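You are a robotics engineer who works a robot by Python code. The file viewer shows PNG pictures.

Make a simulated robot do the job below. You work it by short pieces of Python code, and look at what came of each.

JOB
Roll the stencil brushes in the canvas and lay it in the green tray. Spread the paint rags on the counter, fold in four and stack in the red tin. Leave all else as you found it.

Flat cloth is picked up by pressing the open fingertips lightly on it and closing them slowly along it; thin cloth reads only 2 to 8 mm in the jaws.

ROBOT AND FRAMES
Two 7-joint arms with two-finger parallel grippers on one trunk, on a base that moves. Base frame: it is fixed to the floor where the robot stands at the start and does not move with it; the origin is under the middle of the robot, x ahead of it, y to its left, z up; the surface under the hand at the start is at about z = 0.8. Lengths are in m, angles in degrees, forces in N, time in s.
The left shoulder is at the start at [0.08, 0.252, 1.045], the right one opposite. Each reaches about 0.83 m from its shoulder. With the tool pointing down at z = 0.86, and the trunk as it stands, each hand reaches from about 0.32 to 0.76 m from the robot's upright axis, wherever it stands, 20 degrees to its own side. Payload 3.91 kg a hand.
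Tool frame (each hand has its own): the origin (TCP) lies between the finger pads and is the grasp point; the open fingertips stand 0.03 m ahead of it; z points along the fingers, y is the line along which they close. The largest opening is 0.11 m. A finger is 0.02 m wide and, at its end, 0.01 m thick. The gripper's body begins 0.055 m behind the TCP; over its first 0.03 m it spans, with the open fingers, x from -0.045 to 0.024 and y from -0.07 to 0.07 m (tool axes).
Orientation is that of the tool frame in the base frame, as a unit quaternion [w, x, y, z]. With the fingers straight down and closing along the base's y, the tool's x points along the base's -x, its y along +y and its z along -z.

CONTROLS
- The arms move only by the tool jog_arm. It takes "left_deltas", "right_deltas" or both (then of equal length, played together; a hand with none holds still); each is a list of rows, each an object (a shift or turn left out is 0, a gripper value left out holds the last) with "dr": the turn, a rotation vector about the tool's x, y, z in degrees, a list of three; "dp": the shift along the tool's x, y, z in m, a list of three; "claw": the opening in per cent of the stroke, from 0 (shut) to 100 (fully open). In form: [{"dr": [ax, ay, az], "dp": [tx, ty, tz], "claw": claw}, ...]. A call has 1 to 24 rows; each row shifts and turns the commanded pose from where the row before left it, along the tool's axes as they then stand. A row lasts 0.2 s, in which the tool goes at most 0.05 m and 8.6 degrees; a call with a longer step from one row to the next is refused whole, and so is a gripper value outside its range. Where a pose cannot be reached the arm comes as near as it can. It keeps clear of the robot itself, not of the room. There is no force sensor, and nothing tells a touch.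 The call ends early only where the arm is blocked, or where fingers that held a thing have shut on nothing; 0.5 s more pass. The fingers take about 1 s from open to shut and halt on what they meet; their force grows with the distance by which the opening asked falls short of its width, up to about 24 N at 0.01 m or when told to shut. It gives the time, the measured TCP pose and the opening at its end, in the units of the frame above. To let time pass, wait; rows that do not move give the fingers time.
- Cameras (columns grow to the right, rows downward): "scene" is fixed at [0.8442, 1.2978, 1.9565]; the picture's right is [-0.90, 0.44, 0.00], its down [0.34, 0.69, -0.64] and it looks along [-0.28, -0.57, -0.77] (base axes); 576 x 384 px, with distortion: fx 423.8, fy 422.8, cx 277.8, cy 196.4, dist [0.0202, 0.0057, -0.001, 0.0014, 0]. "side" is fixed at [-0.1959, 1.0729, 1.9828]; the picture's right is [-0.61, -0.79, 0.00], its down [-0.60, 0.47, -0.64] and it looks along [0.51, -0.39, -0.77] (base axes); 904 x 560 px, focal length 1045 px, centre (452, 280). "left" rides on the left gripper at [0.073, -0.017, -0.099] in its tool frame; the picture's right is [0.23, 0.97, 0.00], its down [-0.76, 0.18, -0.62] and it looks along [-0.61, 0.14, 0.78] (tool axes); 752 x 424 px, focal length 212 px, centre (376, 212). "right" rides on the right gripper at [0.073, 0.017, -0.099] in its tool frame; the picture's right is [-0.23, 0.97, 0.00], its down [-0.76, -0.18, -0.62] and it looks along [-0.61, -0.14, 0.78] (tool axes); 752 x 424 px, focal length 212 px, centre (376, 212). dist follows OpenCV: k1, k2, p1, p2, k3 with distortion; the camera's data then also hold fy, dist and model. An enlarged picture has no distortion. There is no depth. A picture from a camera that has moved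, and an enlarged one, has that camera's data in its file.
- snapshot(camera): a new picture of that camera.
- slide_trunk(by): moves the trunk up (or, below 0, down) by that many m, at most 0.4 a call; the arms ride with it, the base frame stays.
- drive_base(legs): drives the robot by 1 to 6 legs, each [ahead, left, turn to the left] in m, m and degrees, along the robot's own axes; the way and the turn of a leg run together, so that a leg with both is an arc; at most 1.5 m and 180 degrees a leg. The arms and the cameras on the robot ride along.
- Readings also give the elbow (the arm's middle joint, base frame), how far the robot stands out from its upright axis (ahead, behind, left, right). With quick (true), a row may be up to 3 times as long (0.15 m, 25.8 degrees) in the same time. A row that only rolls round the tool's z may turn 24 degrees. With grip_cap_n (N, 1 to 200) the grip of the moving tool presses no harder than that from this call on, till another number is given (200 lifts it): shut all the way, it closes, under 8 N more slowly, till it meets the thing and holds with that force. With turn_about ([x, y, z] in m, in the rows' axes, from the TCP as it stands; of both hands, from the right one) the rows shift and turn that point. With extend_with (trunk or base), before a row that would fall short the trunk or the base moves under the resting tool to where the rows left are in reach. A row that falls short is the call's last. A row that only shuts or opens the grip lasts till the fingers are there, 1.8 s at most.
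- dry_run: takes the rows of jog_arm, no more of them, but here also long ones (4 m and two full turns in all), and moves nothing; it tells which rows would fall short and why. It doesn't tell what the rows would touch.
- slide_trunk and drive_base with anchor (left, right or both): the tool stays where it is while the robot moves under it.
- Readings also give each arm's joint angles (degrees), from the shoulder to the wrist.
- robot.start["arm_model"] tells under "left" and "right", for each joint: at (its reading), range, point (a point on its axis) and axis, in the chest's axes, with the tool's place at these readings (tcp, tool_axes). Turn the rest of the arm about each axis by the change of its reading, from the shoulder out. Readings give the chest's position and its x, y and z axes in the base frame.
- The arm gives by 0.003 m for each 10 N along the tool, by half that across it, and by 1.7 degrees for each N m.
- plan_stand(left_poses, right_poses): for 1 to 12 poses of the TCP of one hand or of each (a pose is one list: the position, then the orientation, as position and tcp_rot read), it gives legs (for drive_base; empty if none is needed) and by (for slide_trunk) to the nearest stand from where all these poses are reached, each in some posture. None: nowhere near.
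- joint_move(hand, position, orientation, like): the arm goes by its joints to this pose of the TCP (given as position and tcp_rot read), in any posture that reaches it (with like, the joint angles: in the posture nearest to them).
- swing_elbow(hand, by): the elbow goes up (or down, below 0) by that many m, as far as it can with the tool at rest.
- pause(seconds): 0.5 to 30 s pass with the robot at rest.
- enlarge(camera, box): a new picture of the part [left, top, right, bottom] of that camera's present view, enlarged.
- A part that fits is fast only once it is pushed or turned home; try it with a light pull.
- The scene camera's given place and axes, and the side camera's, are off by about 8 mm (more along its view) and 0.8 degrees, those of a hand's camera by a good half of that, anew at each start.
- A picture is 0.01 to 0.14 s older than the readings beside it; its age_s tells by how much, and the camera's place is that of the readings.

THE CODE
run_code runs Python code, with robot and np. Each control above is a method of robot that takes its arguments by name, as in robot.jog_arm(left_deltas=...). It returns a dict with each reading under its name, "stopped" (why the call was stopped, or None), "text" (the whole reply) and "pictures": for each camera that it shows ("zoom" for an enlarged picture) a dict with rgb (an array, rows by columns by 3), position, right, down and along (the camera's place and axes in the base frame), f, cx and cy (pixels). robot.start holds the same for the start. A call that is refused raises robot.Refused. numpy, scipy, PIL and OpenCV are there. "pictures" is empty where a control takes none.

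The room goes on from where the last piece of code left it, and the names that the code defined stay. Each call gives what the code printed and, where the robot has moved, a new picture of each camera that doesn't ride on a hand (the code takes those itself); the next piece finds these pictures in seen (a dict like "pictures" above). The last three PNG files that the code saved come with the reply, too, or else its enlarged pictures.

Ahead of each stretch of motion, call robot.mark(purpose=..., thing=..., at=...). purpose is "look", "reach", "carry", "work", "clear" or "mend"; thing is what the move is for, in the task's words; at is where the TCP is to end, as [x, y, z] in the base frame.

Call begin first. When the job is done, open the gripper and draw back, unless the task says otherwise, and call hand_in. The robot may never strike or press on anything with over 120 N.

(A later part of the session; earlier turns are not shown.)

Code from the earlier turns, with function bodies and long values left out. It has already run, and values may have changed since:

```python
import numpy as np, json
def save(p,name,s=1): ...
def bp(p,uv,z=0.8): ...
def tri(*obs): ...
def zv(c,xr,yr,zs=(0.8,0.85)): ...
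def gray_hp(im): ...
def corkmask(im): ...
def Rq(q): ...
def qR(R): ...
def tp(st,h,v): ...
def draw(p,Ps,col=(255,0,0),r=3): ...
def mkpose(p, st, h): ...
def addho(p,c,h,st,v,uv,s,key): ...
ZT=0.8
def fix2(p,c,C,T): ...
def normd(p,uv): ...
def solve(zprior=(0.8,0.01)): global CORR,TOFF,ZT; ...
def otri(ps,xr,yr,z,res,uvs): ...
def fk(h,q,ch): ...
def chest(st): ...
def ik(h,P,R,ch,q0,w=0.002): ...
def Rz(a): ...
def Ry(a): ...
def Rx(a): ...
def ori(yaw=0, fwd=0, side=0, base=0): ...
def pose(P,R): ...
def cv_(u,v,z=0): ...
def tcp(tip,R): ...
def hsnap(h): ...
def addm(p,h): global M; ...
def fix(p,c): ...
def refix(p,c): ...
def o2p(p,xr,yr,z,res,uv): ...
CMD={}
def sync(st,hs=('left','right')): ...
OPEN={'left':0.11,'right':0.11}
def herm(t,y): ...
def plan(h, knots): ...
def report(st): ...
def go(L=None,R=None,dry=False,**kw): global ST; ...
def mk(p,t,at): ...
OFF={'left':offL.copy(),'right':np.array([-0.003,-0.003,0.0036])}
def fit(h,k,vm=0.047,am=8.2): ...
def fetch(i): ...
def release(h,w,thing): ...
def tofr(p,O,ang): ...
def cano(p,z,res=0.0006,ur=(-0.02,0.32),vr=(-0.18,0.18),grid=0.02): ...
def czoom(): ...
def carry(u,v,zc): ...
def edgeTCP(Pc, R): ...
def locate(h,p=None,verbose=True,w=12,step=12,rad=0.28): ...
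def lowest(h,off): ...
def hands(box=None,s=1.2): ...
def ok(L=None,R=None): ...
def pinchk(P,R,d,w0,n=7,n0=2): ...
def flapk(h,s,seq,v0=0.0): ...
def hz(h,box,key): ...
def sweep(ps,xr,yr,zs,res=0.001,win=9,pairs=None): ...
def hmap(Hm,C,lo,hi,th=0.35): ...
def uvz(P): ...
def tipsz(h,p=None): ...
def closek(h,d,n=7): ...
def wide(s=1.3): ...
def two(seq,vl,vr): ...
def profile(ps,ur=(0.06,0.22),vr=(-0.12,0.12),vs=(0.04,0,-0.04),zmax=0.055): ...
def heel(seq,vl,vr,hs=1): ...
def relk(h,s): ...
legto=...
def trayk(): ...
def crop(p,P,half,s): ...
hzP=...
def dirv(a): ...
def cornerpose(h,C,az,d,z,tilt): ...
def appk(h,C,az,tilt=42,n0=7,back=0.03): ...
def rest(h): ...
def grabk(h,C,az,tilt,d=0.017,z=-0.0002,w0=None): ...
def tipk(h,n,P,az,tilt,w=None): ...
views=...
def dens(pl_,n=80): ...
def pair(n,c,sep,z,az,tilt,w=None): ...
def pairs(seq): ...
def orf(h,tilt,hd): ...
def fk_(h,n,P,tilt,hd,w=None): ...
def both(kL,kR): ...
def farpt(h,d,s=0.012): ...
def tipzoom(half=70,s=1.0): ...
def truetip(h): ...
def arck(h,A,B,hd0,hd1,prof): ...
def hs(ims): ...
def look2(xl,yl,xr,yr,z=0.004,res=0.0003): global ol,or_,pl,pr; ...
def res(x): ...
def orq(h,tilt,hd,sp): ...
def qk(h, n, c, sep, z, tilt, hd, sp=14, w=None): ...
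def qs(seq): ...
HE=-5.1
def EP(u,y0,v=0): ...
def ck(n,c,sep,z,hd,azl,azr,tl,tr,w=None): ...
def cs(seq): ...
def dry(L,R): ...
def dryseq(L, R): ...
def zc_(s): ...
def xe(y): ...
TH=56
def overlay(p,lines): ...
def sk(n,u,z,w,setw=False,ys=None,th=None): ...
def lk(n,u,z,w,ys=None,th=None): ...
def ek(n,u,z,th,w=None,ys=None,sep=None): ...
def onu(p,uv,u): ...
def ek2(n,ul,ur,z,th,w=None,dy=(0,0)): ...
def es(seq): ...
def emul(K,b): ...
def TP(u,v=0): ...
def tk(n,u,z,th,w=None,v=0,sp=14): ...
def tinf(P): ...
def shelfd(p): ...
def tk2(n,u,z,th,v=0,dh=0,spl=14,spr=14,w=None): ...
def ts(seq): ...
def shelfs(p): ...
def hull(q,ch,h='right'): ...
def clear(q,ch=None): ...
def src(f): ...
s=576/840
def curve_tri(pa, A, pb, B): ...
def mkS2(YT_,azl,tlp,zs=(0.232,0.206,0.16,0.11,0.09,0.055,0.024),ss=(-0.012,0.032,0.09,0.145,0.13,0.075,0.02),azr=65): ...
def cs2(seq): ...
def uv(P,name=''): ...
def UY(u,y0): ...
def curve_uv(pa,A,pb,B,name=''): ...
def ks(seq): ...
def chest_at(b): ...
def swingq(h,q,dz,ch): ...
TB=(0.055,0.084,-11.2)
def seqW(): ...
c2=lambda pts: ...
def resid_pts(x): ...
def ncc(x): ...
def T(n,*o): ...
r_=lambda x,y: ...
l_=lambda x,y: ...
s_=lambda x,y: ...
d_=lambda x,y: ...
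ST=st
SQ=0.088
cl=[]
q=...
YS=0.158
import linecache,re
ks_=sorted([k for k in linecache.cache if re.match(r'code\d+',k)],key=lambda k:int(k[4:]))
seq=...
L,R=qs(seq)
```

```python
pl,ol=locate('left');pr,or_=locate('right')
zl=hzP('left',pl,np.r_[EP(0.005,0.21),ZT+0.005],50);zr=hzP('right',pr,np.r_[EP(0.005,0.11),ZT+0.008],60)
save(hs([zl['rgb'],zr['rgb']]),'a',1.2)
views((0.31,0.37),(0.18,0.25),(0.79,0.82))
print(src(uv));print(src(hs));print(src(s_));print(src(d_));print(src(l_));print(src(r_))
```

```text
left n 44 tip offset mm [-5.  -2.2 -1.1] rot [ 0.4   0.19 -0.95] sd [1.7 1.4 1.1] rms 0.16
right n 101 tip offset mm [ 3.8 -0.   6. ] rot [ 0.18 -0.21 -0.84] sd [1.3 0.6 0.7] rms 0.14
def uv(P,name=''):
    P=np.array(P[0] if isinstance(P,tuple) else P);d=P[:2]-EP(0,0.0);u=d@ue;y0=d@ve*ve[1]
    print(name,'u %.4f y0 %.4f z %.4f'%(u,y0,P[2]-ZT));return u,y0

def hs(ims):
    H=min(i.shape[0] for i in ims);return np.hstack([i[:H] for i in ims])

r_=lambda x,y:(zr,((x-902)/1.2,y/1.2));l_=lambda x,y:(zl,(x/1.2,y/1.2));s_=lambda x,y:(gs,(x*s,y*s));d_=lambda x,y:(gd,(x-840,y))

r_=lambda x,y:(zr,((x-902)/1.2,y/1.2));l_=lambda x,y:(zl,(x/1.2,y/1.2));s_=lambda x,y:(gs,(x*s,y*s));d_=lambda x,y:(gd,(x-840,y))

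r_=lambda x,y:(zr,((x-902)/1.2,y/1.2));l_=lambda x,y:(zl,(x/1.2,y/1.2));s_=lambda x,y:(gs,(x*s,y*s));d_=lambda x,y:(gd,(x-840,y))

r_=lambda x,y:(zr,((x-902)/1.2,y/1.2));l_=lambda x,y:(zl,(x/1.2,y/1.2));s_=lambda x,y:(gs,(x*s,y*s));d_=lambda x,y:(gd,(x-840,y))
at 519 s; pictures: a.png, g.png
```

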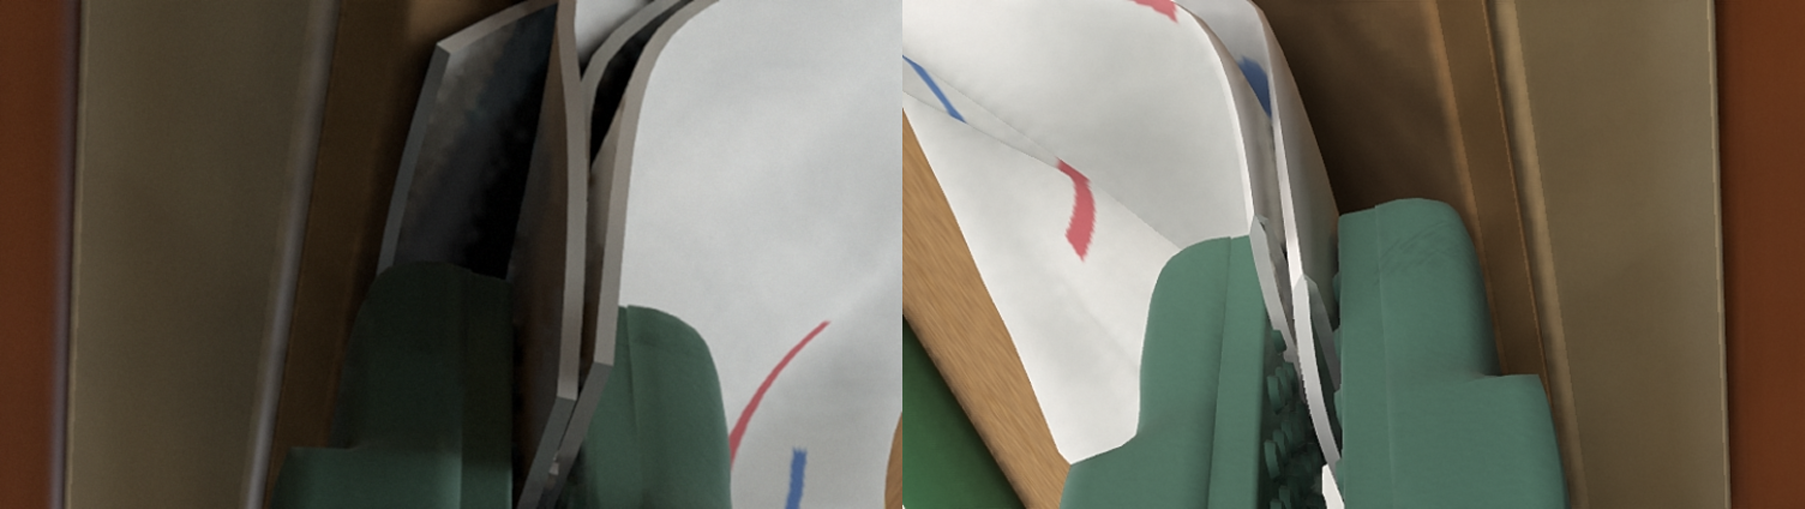

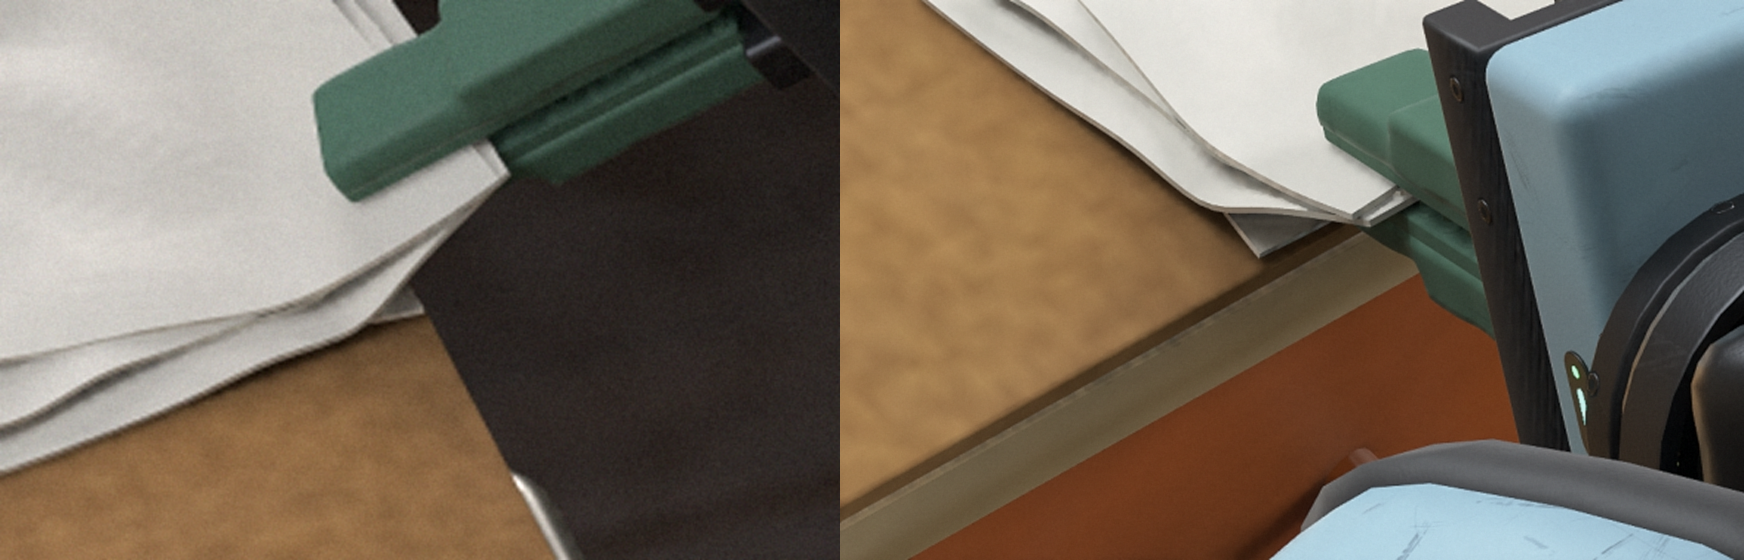

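```python
print(s)
uv(tri(s_(424,314),d_(1259,257)),'bottom L');uv(tri(s_(424,314),l_(440,42)),'bottom L');uv(tri(d_(1259,257),l_(440,42)),'bottom L')
uv(tri(s_(510,175),d_(1353,216)),'top L');uv(tri(s_(510,175),l_(610,365)),'top L')
uv(truetip('left') ,'tip') if False else None
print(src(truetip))
views((0.28,0.46),(0.07,0.25),(0.78,0.84))
uv(tri(s_(275,456),d_(1036,213)),'fold L outer');uv(tri(s_(232,416),d_(1066,175)),'fold L top');uv(tri(s_(148,172),d_(1290,45)),'fold R')
uv(tri(s_(589,298),d_(1278,360)),'top L')
```

```text
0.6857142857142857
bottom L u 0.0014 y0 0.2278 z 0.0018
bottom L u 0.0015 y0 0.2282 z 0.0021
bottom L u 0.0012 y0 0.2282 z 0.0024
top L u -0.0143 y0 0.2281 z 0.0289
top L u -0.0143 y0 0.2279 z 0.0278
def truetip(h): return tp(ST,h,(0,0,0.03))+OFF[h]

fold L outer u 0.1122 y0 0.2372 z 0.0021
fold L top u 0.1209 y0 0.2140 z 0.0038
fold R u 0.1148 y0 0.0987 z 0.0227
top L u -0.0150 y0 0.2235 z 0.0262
at 519 s; pictures: g.png
```

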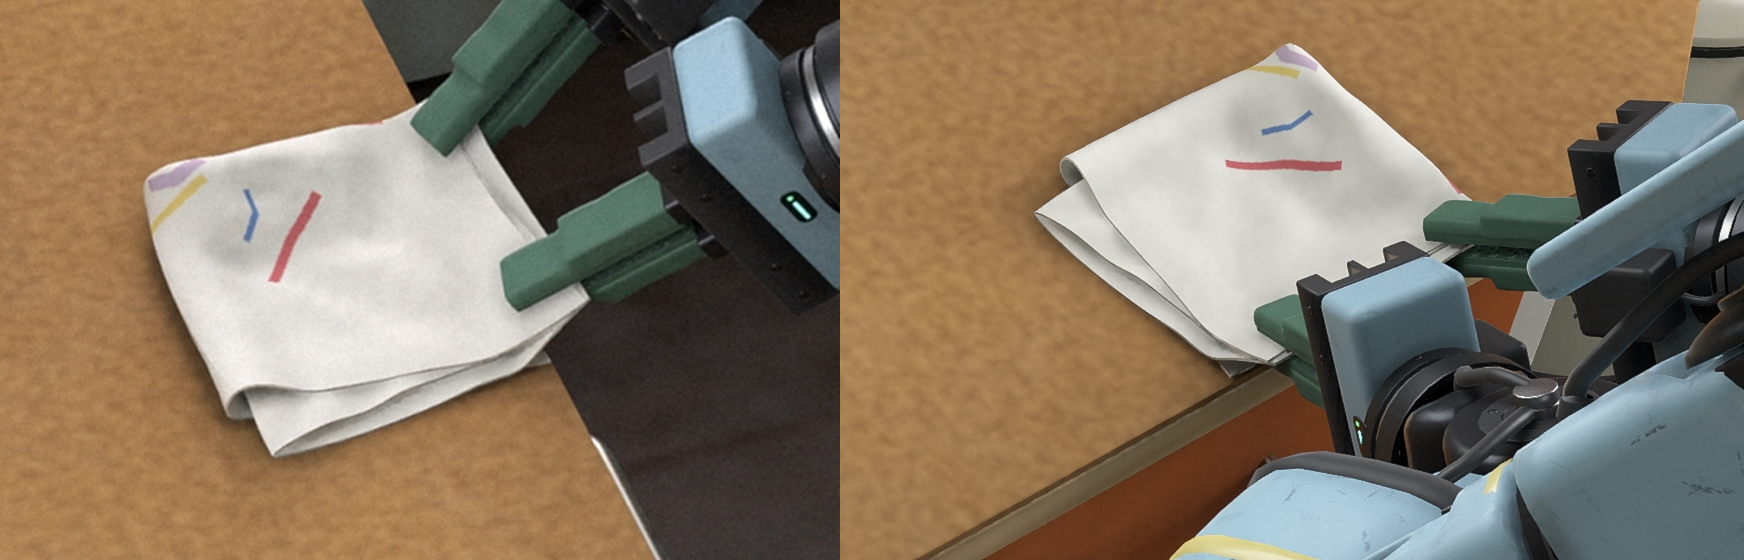

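```python
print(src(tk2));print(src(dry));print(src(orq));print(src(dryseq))
print(robot.start['arm_model']['left']['joints'][5] if 'joints' in robot.start['arm_model']['left'] else robot.start['arm_model']['left'])
for th in (62,68,74):
    kL=[qk('left',*a) for a in [lk(3,-0.014,0.007,0.0,th=th),lk(2,-0.03,0.0,0.02,th=th),lk(2,-0.028,-0.016,0.036,th=th),lk(2,-0.004,-0.022,0.04,th=th),lk(2,0.0,0.01,0.0,th=th)]]
    print(th);go(L=fit('left',kL),dry=True)
zt=zv('side',(0.5,0.75),(-0.25,0.0),(0.8,0.86));save(zt['rgb'],'a')
```

```text
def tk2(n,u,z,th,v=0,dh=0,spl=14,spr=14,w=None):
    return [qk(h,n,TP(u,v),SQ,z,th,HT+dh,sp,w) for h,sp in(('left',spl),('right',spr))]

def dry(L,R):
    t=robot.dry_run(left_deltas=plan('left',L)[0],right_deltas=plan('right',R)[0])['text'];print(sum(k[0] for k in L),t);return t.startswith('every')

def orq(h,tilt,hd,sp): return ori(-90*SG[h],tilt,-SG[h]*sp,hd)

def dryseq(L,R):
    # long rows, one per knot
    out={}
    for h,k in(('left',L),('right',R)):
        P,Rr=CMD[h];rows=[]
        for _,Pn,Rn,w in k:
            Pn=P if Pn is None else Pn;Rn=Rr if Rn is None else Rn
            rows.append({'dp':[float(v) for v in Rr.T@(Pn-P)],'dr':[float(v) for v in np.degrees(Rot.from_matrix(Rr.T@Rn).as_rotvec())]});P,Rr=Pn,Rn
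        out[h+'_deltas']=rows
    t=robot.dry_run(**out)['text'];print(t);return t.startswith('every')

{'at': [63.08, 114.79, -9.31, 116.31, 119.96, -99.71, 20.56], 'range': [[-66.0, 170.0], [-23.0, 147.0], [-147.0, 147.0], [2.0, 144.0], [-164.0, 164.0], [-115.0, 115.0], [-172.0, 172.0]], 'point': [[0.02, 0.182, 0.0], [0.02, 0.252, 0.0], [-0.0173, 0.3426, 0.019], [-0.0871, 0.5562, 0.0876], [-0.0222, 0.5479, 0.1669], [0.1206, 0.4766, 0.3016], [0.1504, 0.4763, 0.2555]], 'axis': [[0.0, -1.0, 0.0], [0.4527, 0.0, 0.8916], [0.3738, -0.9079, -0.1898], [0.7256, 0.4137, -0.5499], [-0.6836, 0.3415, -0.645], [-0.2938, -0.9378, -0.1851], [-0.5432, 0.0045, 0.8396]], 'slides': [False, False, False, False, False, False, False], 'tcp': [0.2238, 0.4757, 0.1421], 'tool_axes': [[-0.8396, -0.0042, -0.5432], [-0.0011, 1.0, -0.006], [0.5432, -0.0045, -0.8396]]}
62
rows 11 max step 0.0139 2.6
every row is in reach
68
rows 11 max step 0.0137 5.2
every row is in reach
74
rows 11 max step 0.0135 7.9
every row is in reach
at 519 s; pictures: scene, side, a.png
```

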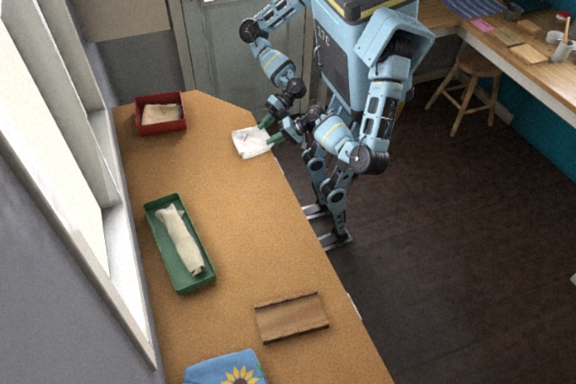

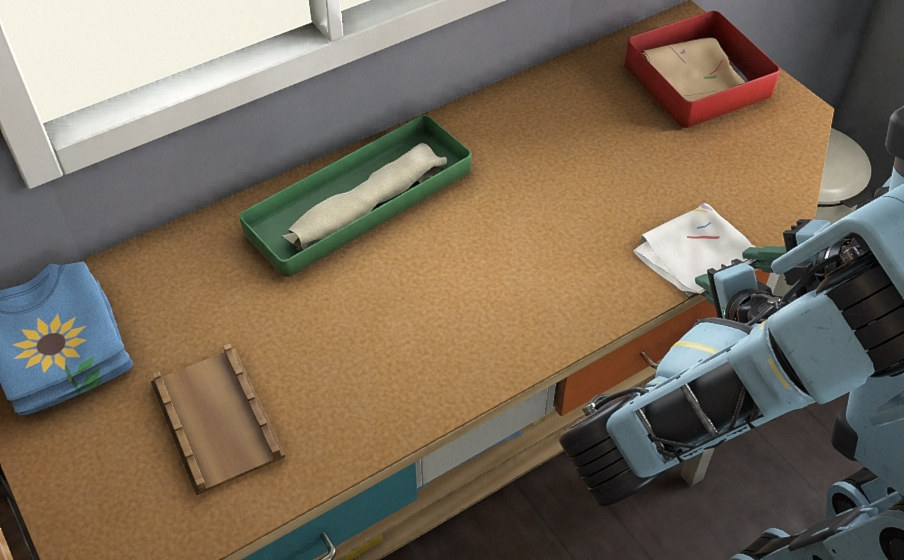

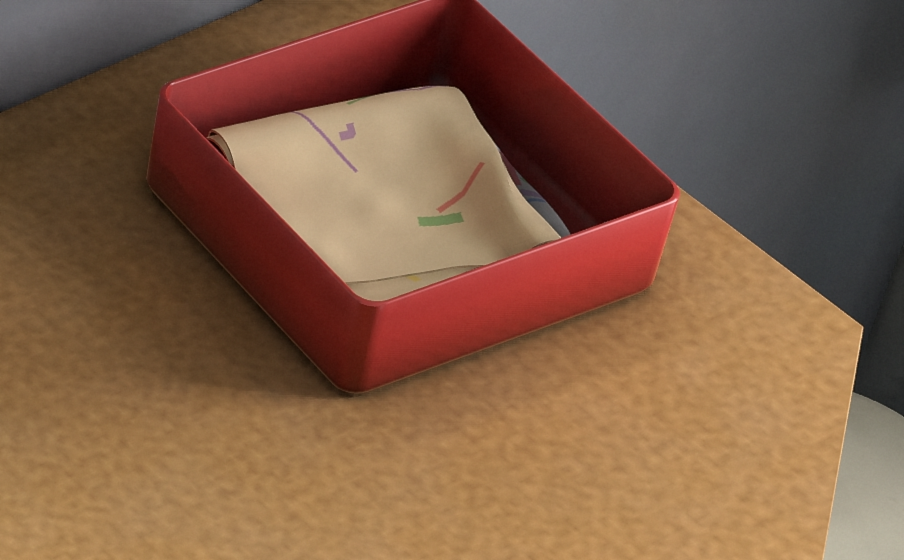

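```python
OFF['left']=np.array([-0.0055,-0.0015,-0.001]);
L,R=both([qk('left',*lk(4,-0.014,0.008,0.0,th=70))],[qk('right',*lk(4,-0.014,0.008,0.0,th=56))])
if dry(L,R):
    mk('mend','paint rags',L[-1][1]);go(L=L,R=R)
    pl,ol=locate('left')
    zl=hzP('left',pl,np.r_[EP(-0.012,0.21),ZT+0.003],60);save(zl['rgb'],'a',1.2)
    views((0.29,0.37),(0.17,0.25),(0.79,0.82))
```

```text
4 every row is in reach
left [0.2947 0.2137 0.8202] off mm [-1.  -0.5  0.1] deg [-0.1  0.   0.2] w 0.0037 [30.5, 34.5, -89.9, 113.4, -54.1, -69.6, 9.6]
right [0.2807 0.1108 0.8206] off mm [-0.6  0.6  1.1] deg [ 0.1 -0.3  0.1] w 0.0044 [60.4, 22.2, -117.6, 115.9, -22.9, -85.9, 23.5]
few matches 0
at 520 s; pictures: scene, side, a.png, g.png
```

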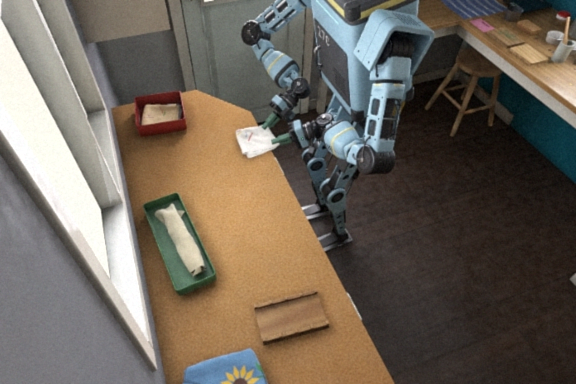

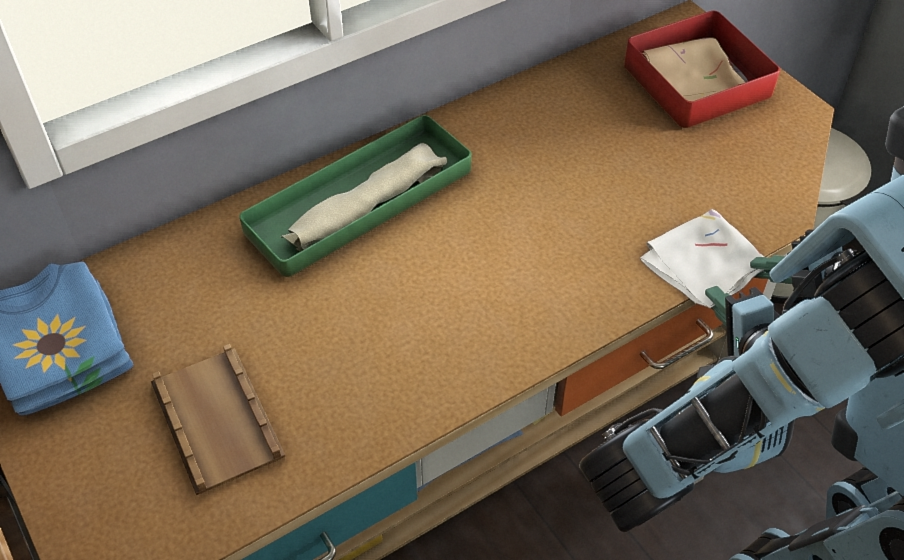

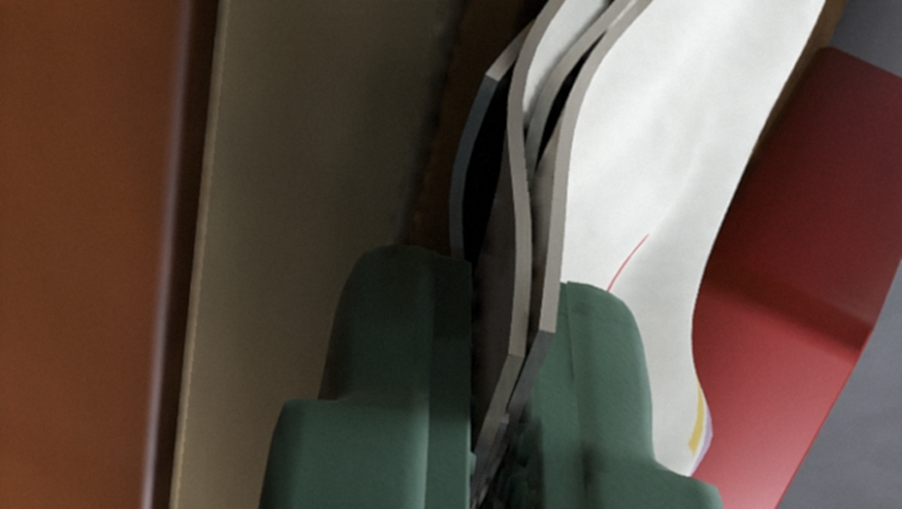

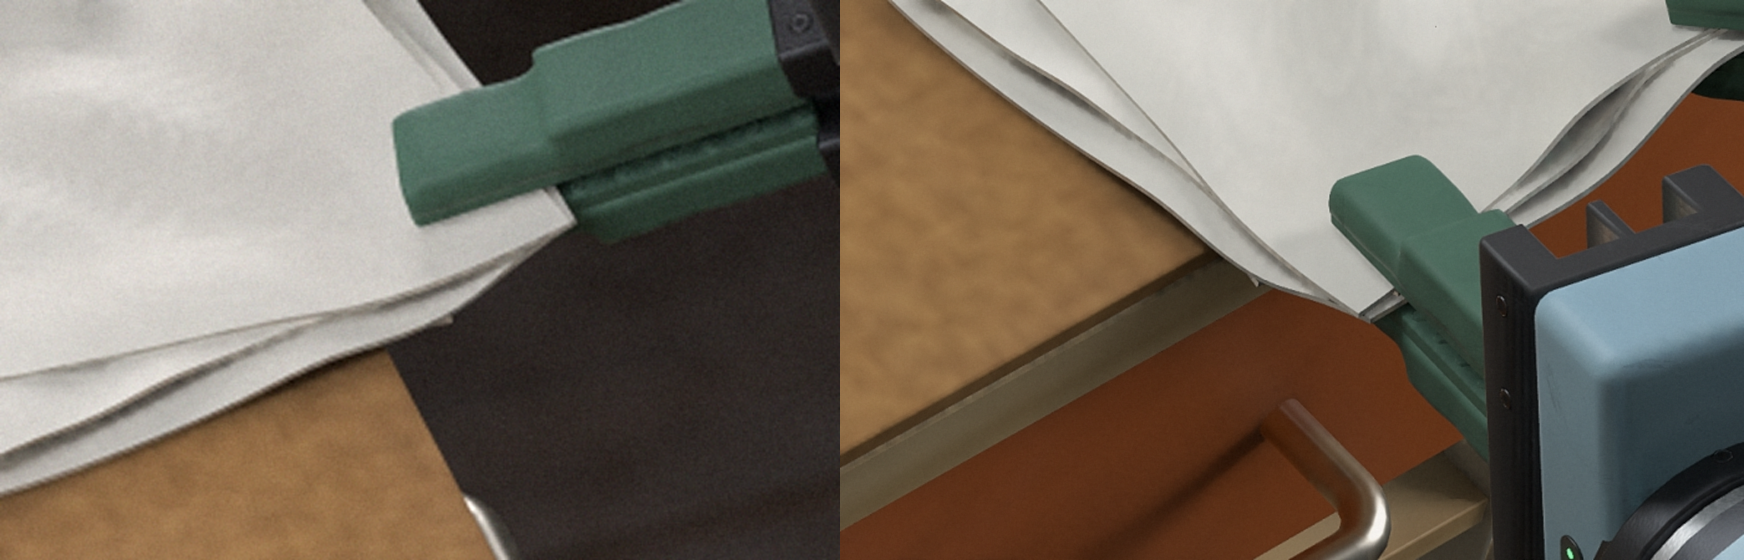

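```python
uv(tri(s_(452,323),d_(1256,286)),'bottom L');uv(tri(s_(452,323),l_(490,76)),'bottom L');uv(tri(d_(1256,286),l_(490,76)),'bottom L')
uv(tri(s_(577,223),d_(1363,316)),'top L');uv(tri(s_(577,223),l_(552,332)),'top L')
uv(tri(s_(416,225),d_(1331,217)),'upper tip corner');uv(tri(s_(416,225),l_(562,282)),'upper tip corner')
uv(truetip('left'),'tip')
for px in [(462,150),(452,200),(455,250)]:
    for z in (0.0,0.002): uv(bp(*l_(*px),ZT+z),str(px))
```

```text
bottom L u -0.0126 y0 0.2269 z 0.0014
bottom L u -0.0123 y0 0.2277 z 0.0017
bottom L u -0.0126 y0 0.2276 z 0.0017
top L u -0.0368 y0 0.2257 z 0.0167
top L u -0.0363 y0 0.2270 z 0.0169
upper tip corner u -0.0122 y0 0.2098 z 0.0103
upper tip corner u -0.0115 y0 0.2118 z 0.0124
tip u -0.0150 y0 0.2013 z 0.0081
(462, 150) u -0.0087 y0 0.2178 z 0.0000
(462, 150) u -0.0167 y0 0.2237 z 0.0020
(452, 200) u -0.0074 y0 0.2116 z 0.0000
(452, 200) u -0.0155 y0 0.2179 z 0.0020
(455, 250) u -0.0010 y0 0.2013 z 0.0000
(455, 250) u -0.0095 y0 0.2084 z 0.0020
at 520 s; pictures: none, as the robot has not moved
```

```python
lq=lambda seq,th=70:fit('left',[qk('left',*lk(*a,th=th)) for a in seq])
L=lq([(2,-0.019,0.004,0.016),(1,-0.025,-0.002,0.02),(1,-0.023,-0.009,0.025),(2,-0.007,-0.012,0.026)])
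go(L=L,dry=True)
mk('mend','paint rags',L[-1][1]);go(L=L)
pl=fix(hsnap('left'),'left')
zl=hzP('left',pl,np.r_[EP(-0.012,0.21),ZT+0.003],60);save(zl['rgb'],'a',1.2)
views((0.29,0.37),(0.17,0.25),(0.79,0.82))
```

```text
rows 6 max step 0.0086 0.0
every row is in reach
left [0.3055 0.2128 0.8125] off mm [-1.6 -0.4  0.1] deg [-0.2 -0.   0. ] w 0.0249 [31.9, 34.0, -90.2, 111.0, -53.3, -68.4, 11.2]
right [0.2808 0.1108 0.8204] off mm [-0.5  0.6  0.9] deg [ 0.1 -0.3  0.1] w 0.0044 [60.4, 22.2, -117.6, 115.8, -22.9, -85.8, 23.6]
at 521 s; pictures: scene, side, a.png, g.png
```

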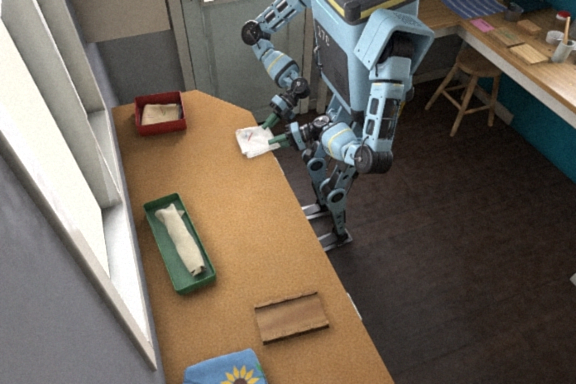

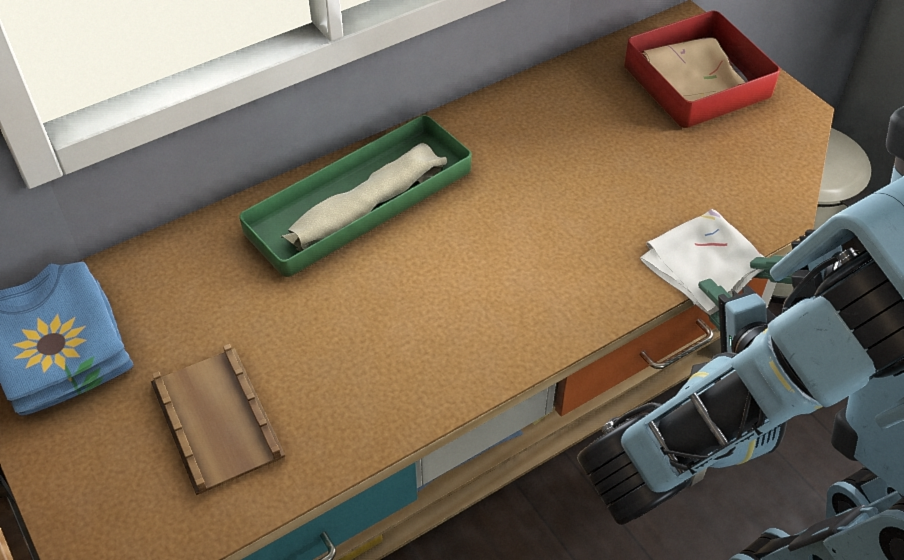

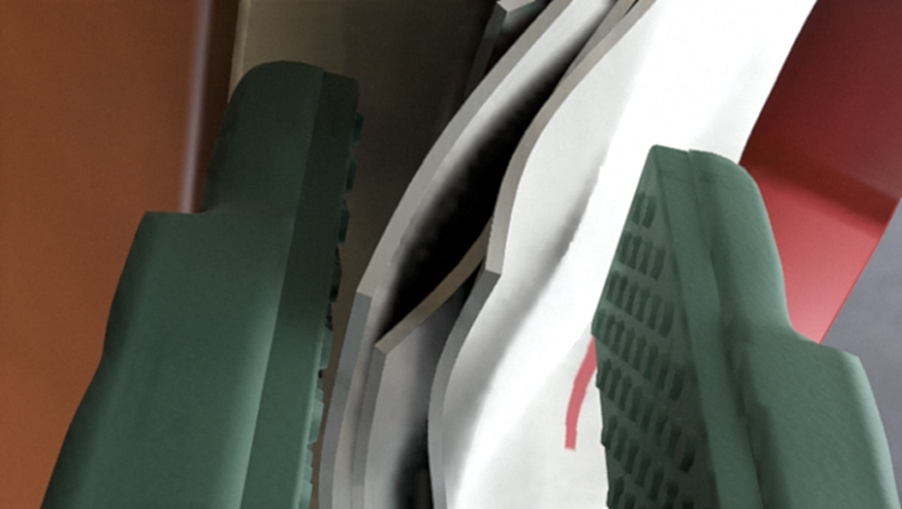

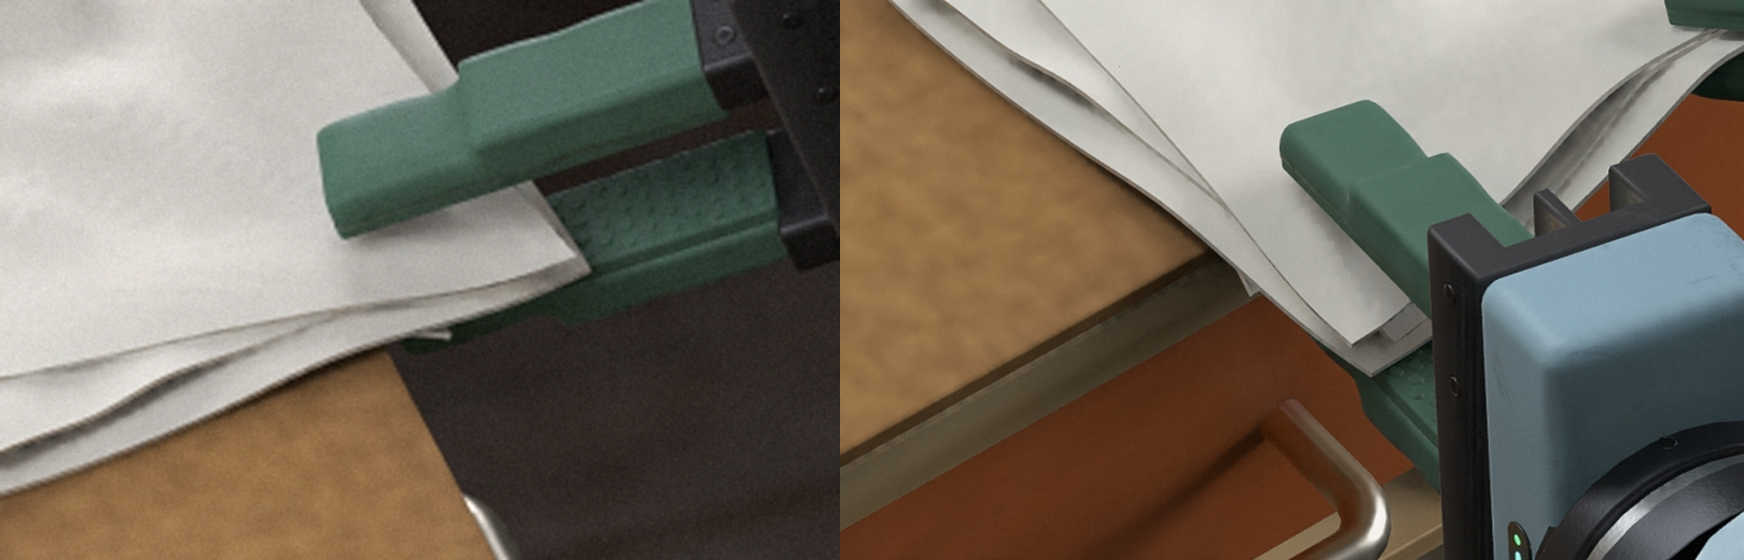

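```python
L=lq([(1,-0.0035,-0.006,0.02),(1,-0.003,0.003,0.016),(1,-0.001,0.010,0.012),(1,0.003,0.0125,0.008),(2,0.004,0.013,0.0),(1,0.004,0.013,0.0)])
go(L=L,dry=True)
mk('mend','paint rags',L[-1][1]);go(L=L)
pl=fix(hsnap('left'),'left')
zl=hzP('left',pl,np.r_[EP(-0.005,0.21),ZT+0.01],60);save(zl['rgb'],'a',1.2)
views((0.29,0.37),(0.17,0.25),(0.79,0.82))
```

```text
rows 7 max step 0.0071 0.0
every row is in reach
left [0.3127 0.2123 0.8257] off mm [-1.  -0.3  0.6] deg [ 0.1 -0.1  0.1] w 0.0042 [32.7, 34.5, -89.2, 113.2, -51.4, -68.6, 8.7]
right [0.2809 0.1108 0.8205] off mm [-0.4  0.6  1. ] deg [ 0.2 -0.2  0.1] w 0.0044 [60.4, 22.2, -117.6, 115.8, -22.9, -85.8, 23.5]
at 523 s; pictures: scene, side, a.png, g.png
```

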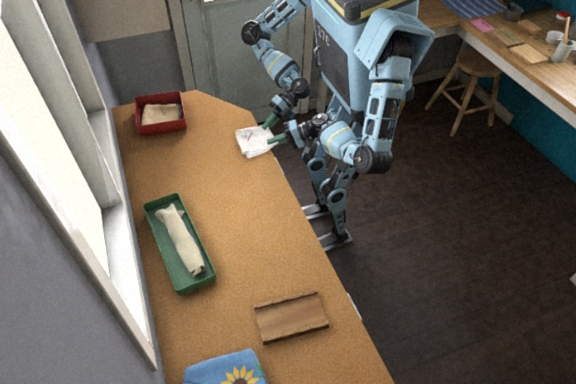

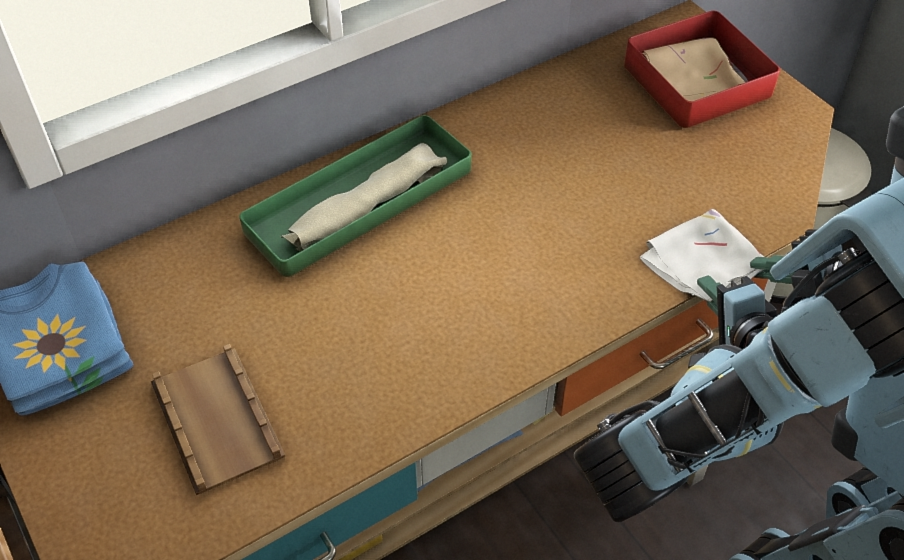

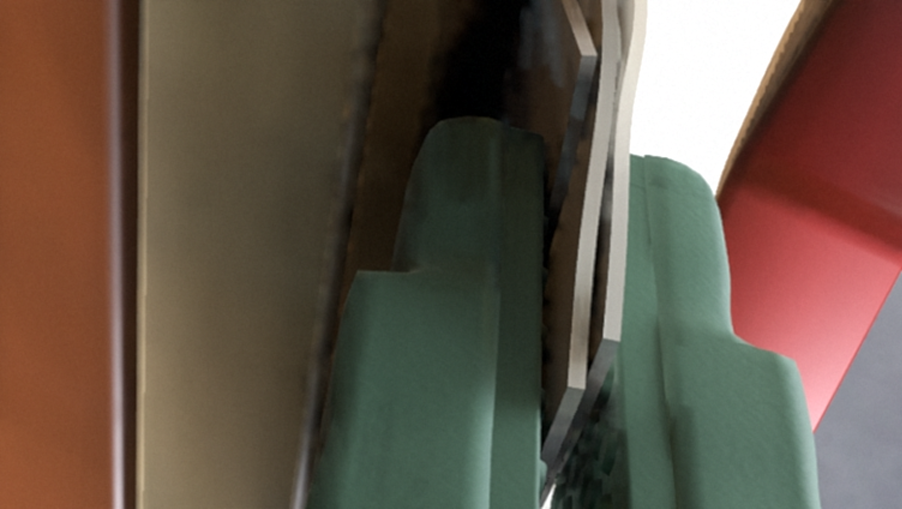

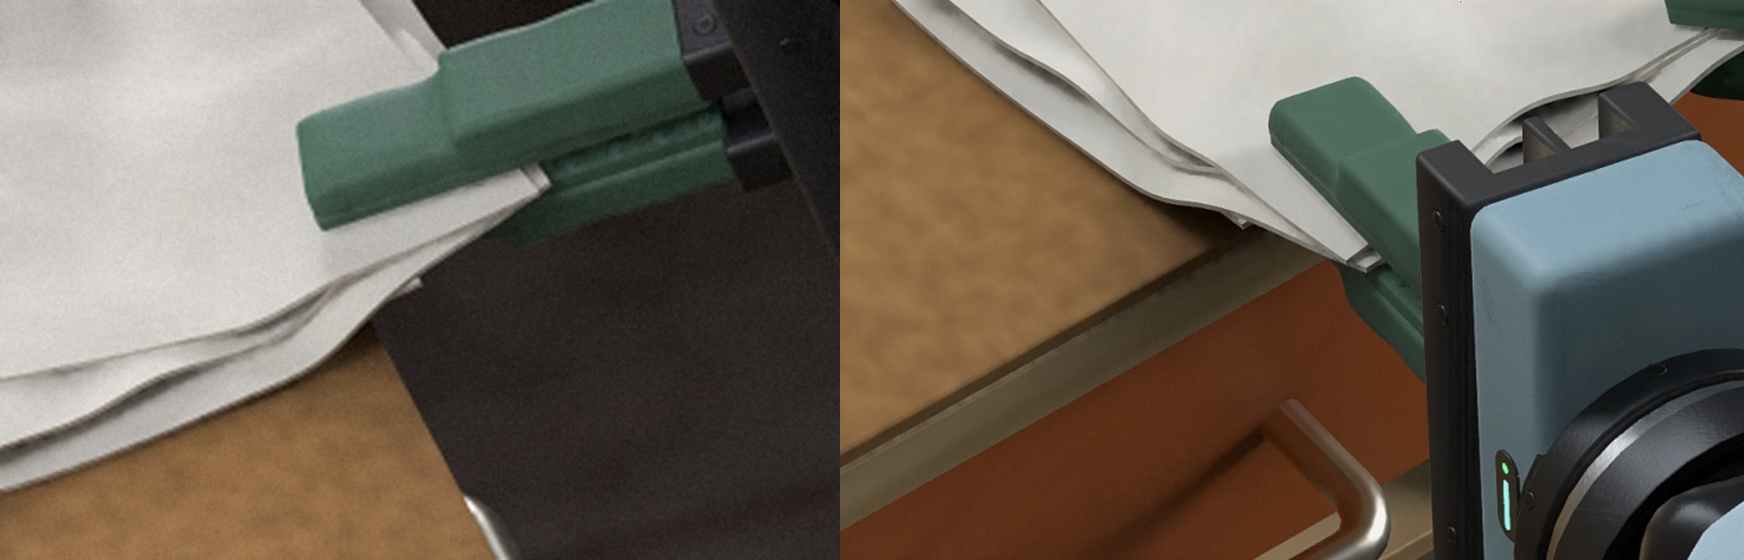

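```python
DD=0.016
def pair(n,c,z,t,hd,spl,spr,a,w=None,tl=None):
    a=np.radians(a);c=np.array(c,float)
    return (qk('left',n,c+DD*np.sin(a)*dirv(hd),SQ,z-DD*np.cos(a),tl or t,hd,spl,w),qk('right',n,c,SQ,z,t,hd,spr,w))
def ps(seq):
    k=[pair(*a) for a in seq];return both([a[0] for a in k],[a[1] for a in k])
L,R=ps([(2,EP(-0.005,YS),0.048,55,HE,14,14,72,None,63),(4,EP(0.062,0.155),0.165,50,HE-2,18,8,25,None,52),(3,(0.48,0.10),0.21,48,HE-5,23,1,20)])
q=ST['right_joint angles'];cl=[]
for k in R:
    q=ik('right',k[1],k[2],chest(ST),q)[0];cl.append(np.round(clear(q),3))
print(cl)
if min(min(c) for c in cl)>0.04 and dry(L,R):
    mk('carry','paint rags',L[-1][1]);go(L=L,R=R);views((0.42,0.56),(0.0,0.2),(0.86,1.04))
print(TB,ST['robot x, y, heading'])
```

```text
Traceback (most recent call last):
  File "code273", line 7, in <module>
    L,R=ps([(2,EP(-0.005,YS),0.048,55,HE,14,14,72,None,63),(4,EP(0.062,0.155),0.165,50,HE-2,18,8,25,None,52),(3,(0.48,0.10),0.21,48,HE-5,23,1,20)])
        ~~^^^^^^^^^^^^^^^^^^^^^^^^^^^^^^^^^^^^^^^^^^^^^^^^^^^^^^^^^^^^^^^^^^^^^^^^^^^^^^^^^^^^^^^^^^^^^^^^^^^^^^^^^^^^^^^^^^^^^^^^^^^^^^^^^^^^^^^^^
  File "code273", line 6, in ps
    k=[pair(*a) for a in seq];return both([a[0] for a in k],[a[1] for a in k])
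       ~~~~^^^^
  File "code273", line 4, in pair
    return (qk('left',n,c+DD*np.sin(a)*dirv(hd),SQ,z-DD*np.cos(a),tl or t,hd,spl,w),qk('right',n,c,SQ,z,t,hd,spr,w))
                        ~^~~~~~~~~~~~~~~~~~~~~~
ValueError: operands could not be broadcast together with shapes (2,) (3,)
at 523 s; pictures: none, as the robot has not moved
```

```python
def pair(n,c,z,t,hd,spl,spr,a,w=None,tl=None):
    a=np.radians(a);c=np.array(c,float)[:2]
    return (qk('left',n,c+DD*np.sin(a)*dirv(hd)[:2],SQ,z-DD*np.cos(a),tl or t,hd,spl,w),qk('right',n,c,SQ,z,t,hd,spr,w))
L,R=ps([(2,EP(-0.005,YS),0.048,55,HE,14,14,72,None,63),(4,EP(0.062,0.155),0.165,50,HE-2,18,8,25,None,52),(3,(0.48,0.10),0.21,48,HE-5,23,1,20)])
q=ST['right_joint angles'];cl=[]
for k in R:
    q=ik('right',k[1],k[2],chest(ST),q)[0];cl.append(np.round(clear(q),3))
print(cl)
if min(min(c) for c in cl)>0.04 and dry(L,R):
    mk('carry','paint rags',L[-1][1]);go(L=L,R=R);views((0.42,0.56),(0.0,0.2),(0.86,1.04))
print(TB,ST['robot x, y, heading'])
```

```text
[array([0.259, 0.444]), array([0.203, 0.37 ]), array([0.17 , 0.295])]
10 every row is in reach
left [0.479  0.1574 1.0176] off mm [-1.5 -1.6  2. ] deg [-0.2 -0.1 -0.1] w 0.0042 [67.9, 32.4, -69.9, 114.0, 29.4, -61.4, -25.4]
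right [0.4465 0.0617 1.0264] off mm [-0.7  1.7  1.1] deg [-0. -0. -0.] w 0.0044 [83.7, 24.1, -87.5, 116.5, 25.1, -95.6, 2.2]
(0.055, 0.084, -11.2) [-0.0233, 0.1682, -5.1]
at 526 s; pictures: scene, side, g.png
```

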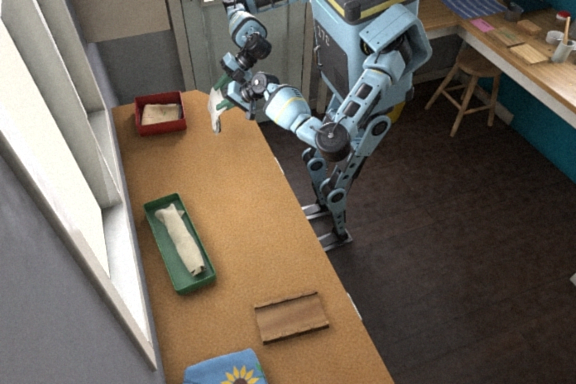

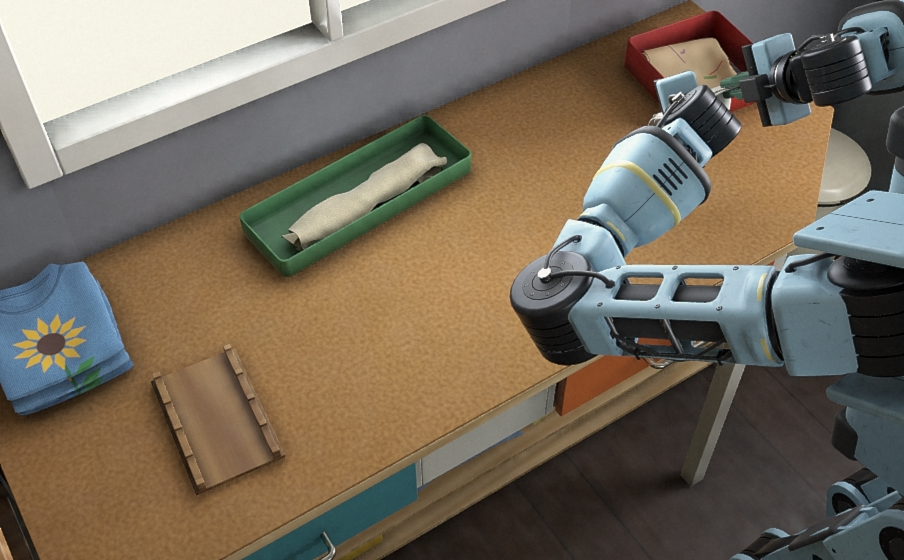

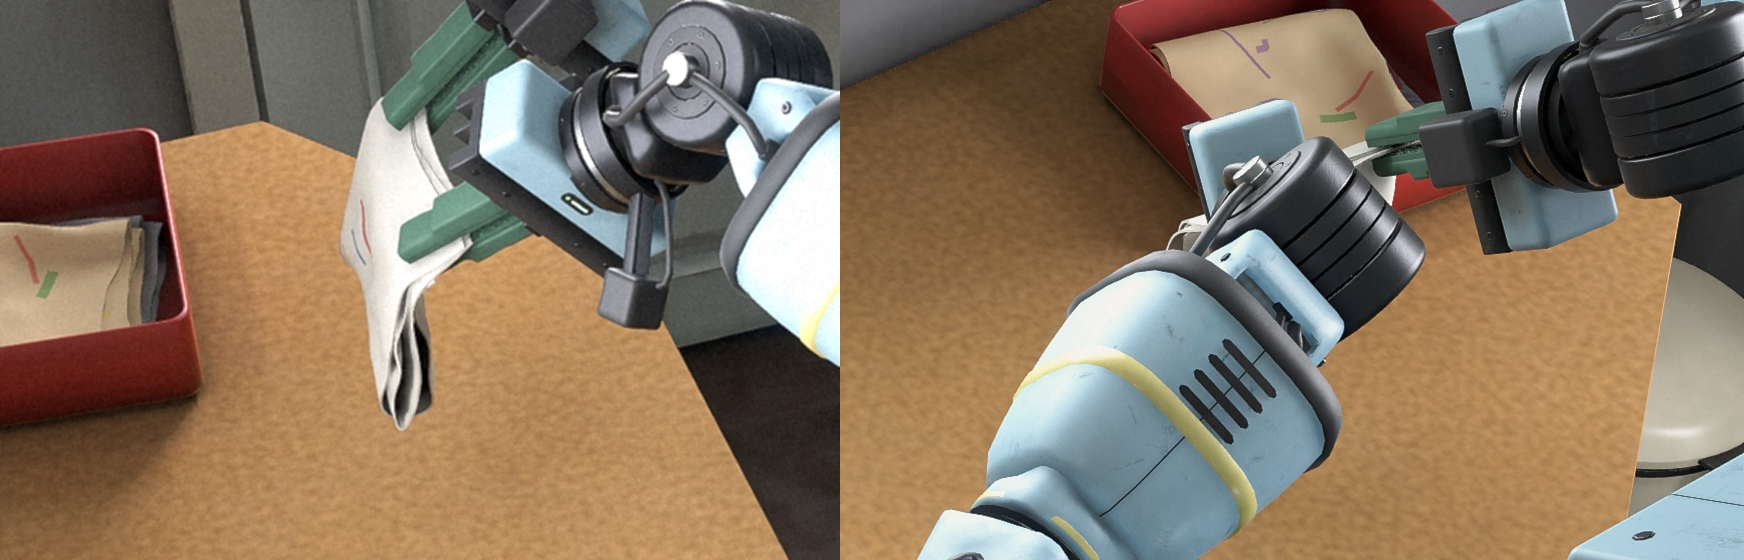

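```python
views((0.57,0.77),(-0.25,-0.04),(0.8,0.86))
```

```text
at 526 s; pictures: g.png
```

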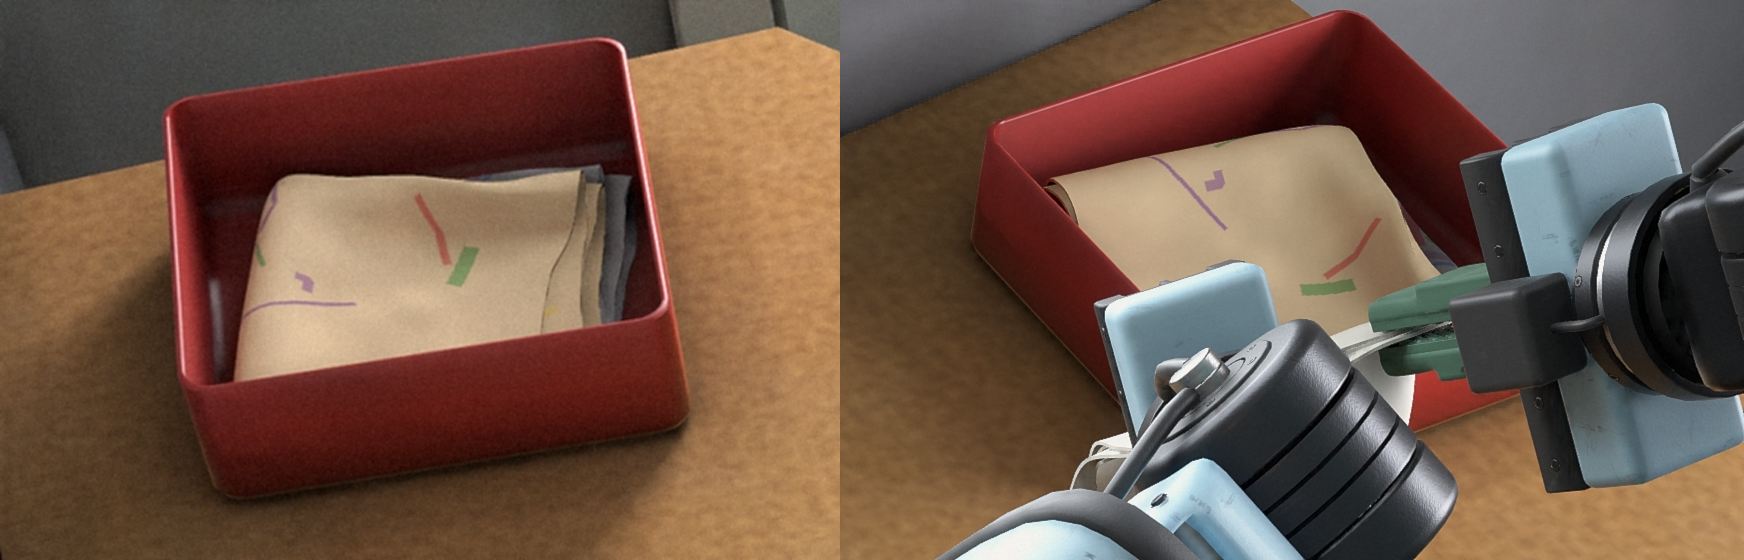

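```python
for n,a,b in(('purple end',(355,304),(1226,229)),('purple blob',(305,282),(1216,181)),('red end',(418,196),(1380,219)),('red end2',(447,264),(1326,277)),('green a',(455,286),(1301,290)),('green b',(471,249),(1354,285)),('corner FR',(286,177),(1345,128)),('purple fold',(247,313),(1155,158)),('rim FL',(188,385),(995,126)),('rim FR',(170,105),(1348,12))):
    P,e=tri(s_(*a),d_(*b));print(n,tinf(P),e)
for n,a,z in(('tan near R',(583,171),0.02),('tan near top',(548,290),0.018),('grey near',(632,177),0.008),('rim NL',(664,315),0.06),('rim NR',(618,40),0.06)):
    print(n,tinf(bp(*s_(*a),ZT+z)))
print(tinf(bp(*d_(1050,183),ZT+0.02)))
```

```text
purple end [0.0281 0.0127 0.0205] [0.0, 0.0]
purple blob [0.0453 0.0082 0.0317] [0.0, 0.0]
red end [-0.003  -0.0408  0.0285] [0.0001, 0.0001]
red end2 [-0.0096 -0.0124  0.0136] [0.0001, 0.0001]
green a [-0.0114  0.0014  0.013 ] [0.0002, 0.0002]
green b [-0.02   -0.0187  0.0146] [0.0001, 0.0001]
corner FR [ 0.0481 -0.0589  0.034 ] [0.0003, 0.0003]
purple fold [0.0689 0.0226 0.0322] [0.0, 0.0]
rim FL [0.0892 0.0931 0.0583] [0.0006, 0.0006]
rim FR [ 0.0874 -0.083   0.0595] [0.0007, 0.0007]
tan near R [-0.0705 -0.0516  0.02  ]
tan near top [-0.0485  0.0201  0.018 ]
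grey near [-0.0897 -0.0584  0.008 ]
rim NL [-0.0933  0.1     0.06  ]
rim NR [-0.0953 -0.0821  0.06  ]
[0.0871 0.0609 0.02  ]
at 526 s; pictures: none, as the robot has not moved
```

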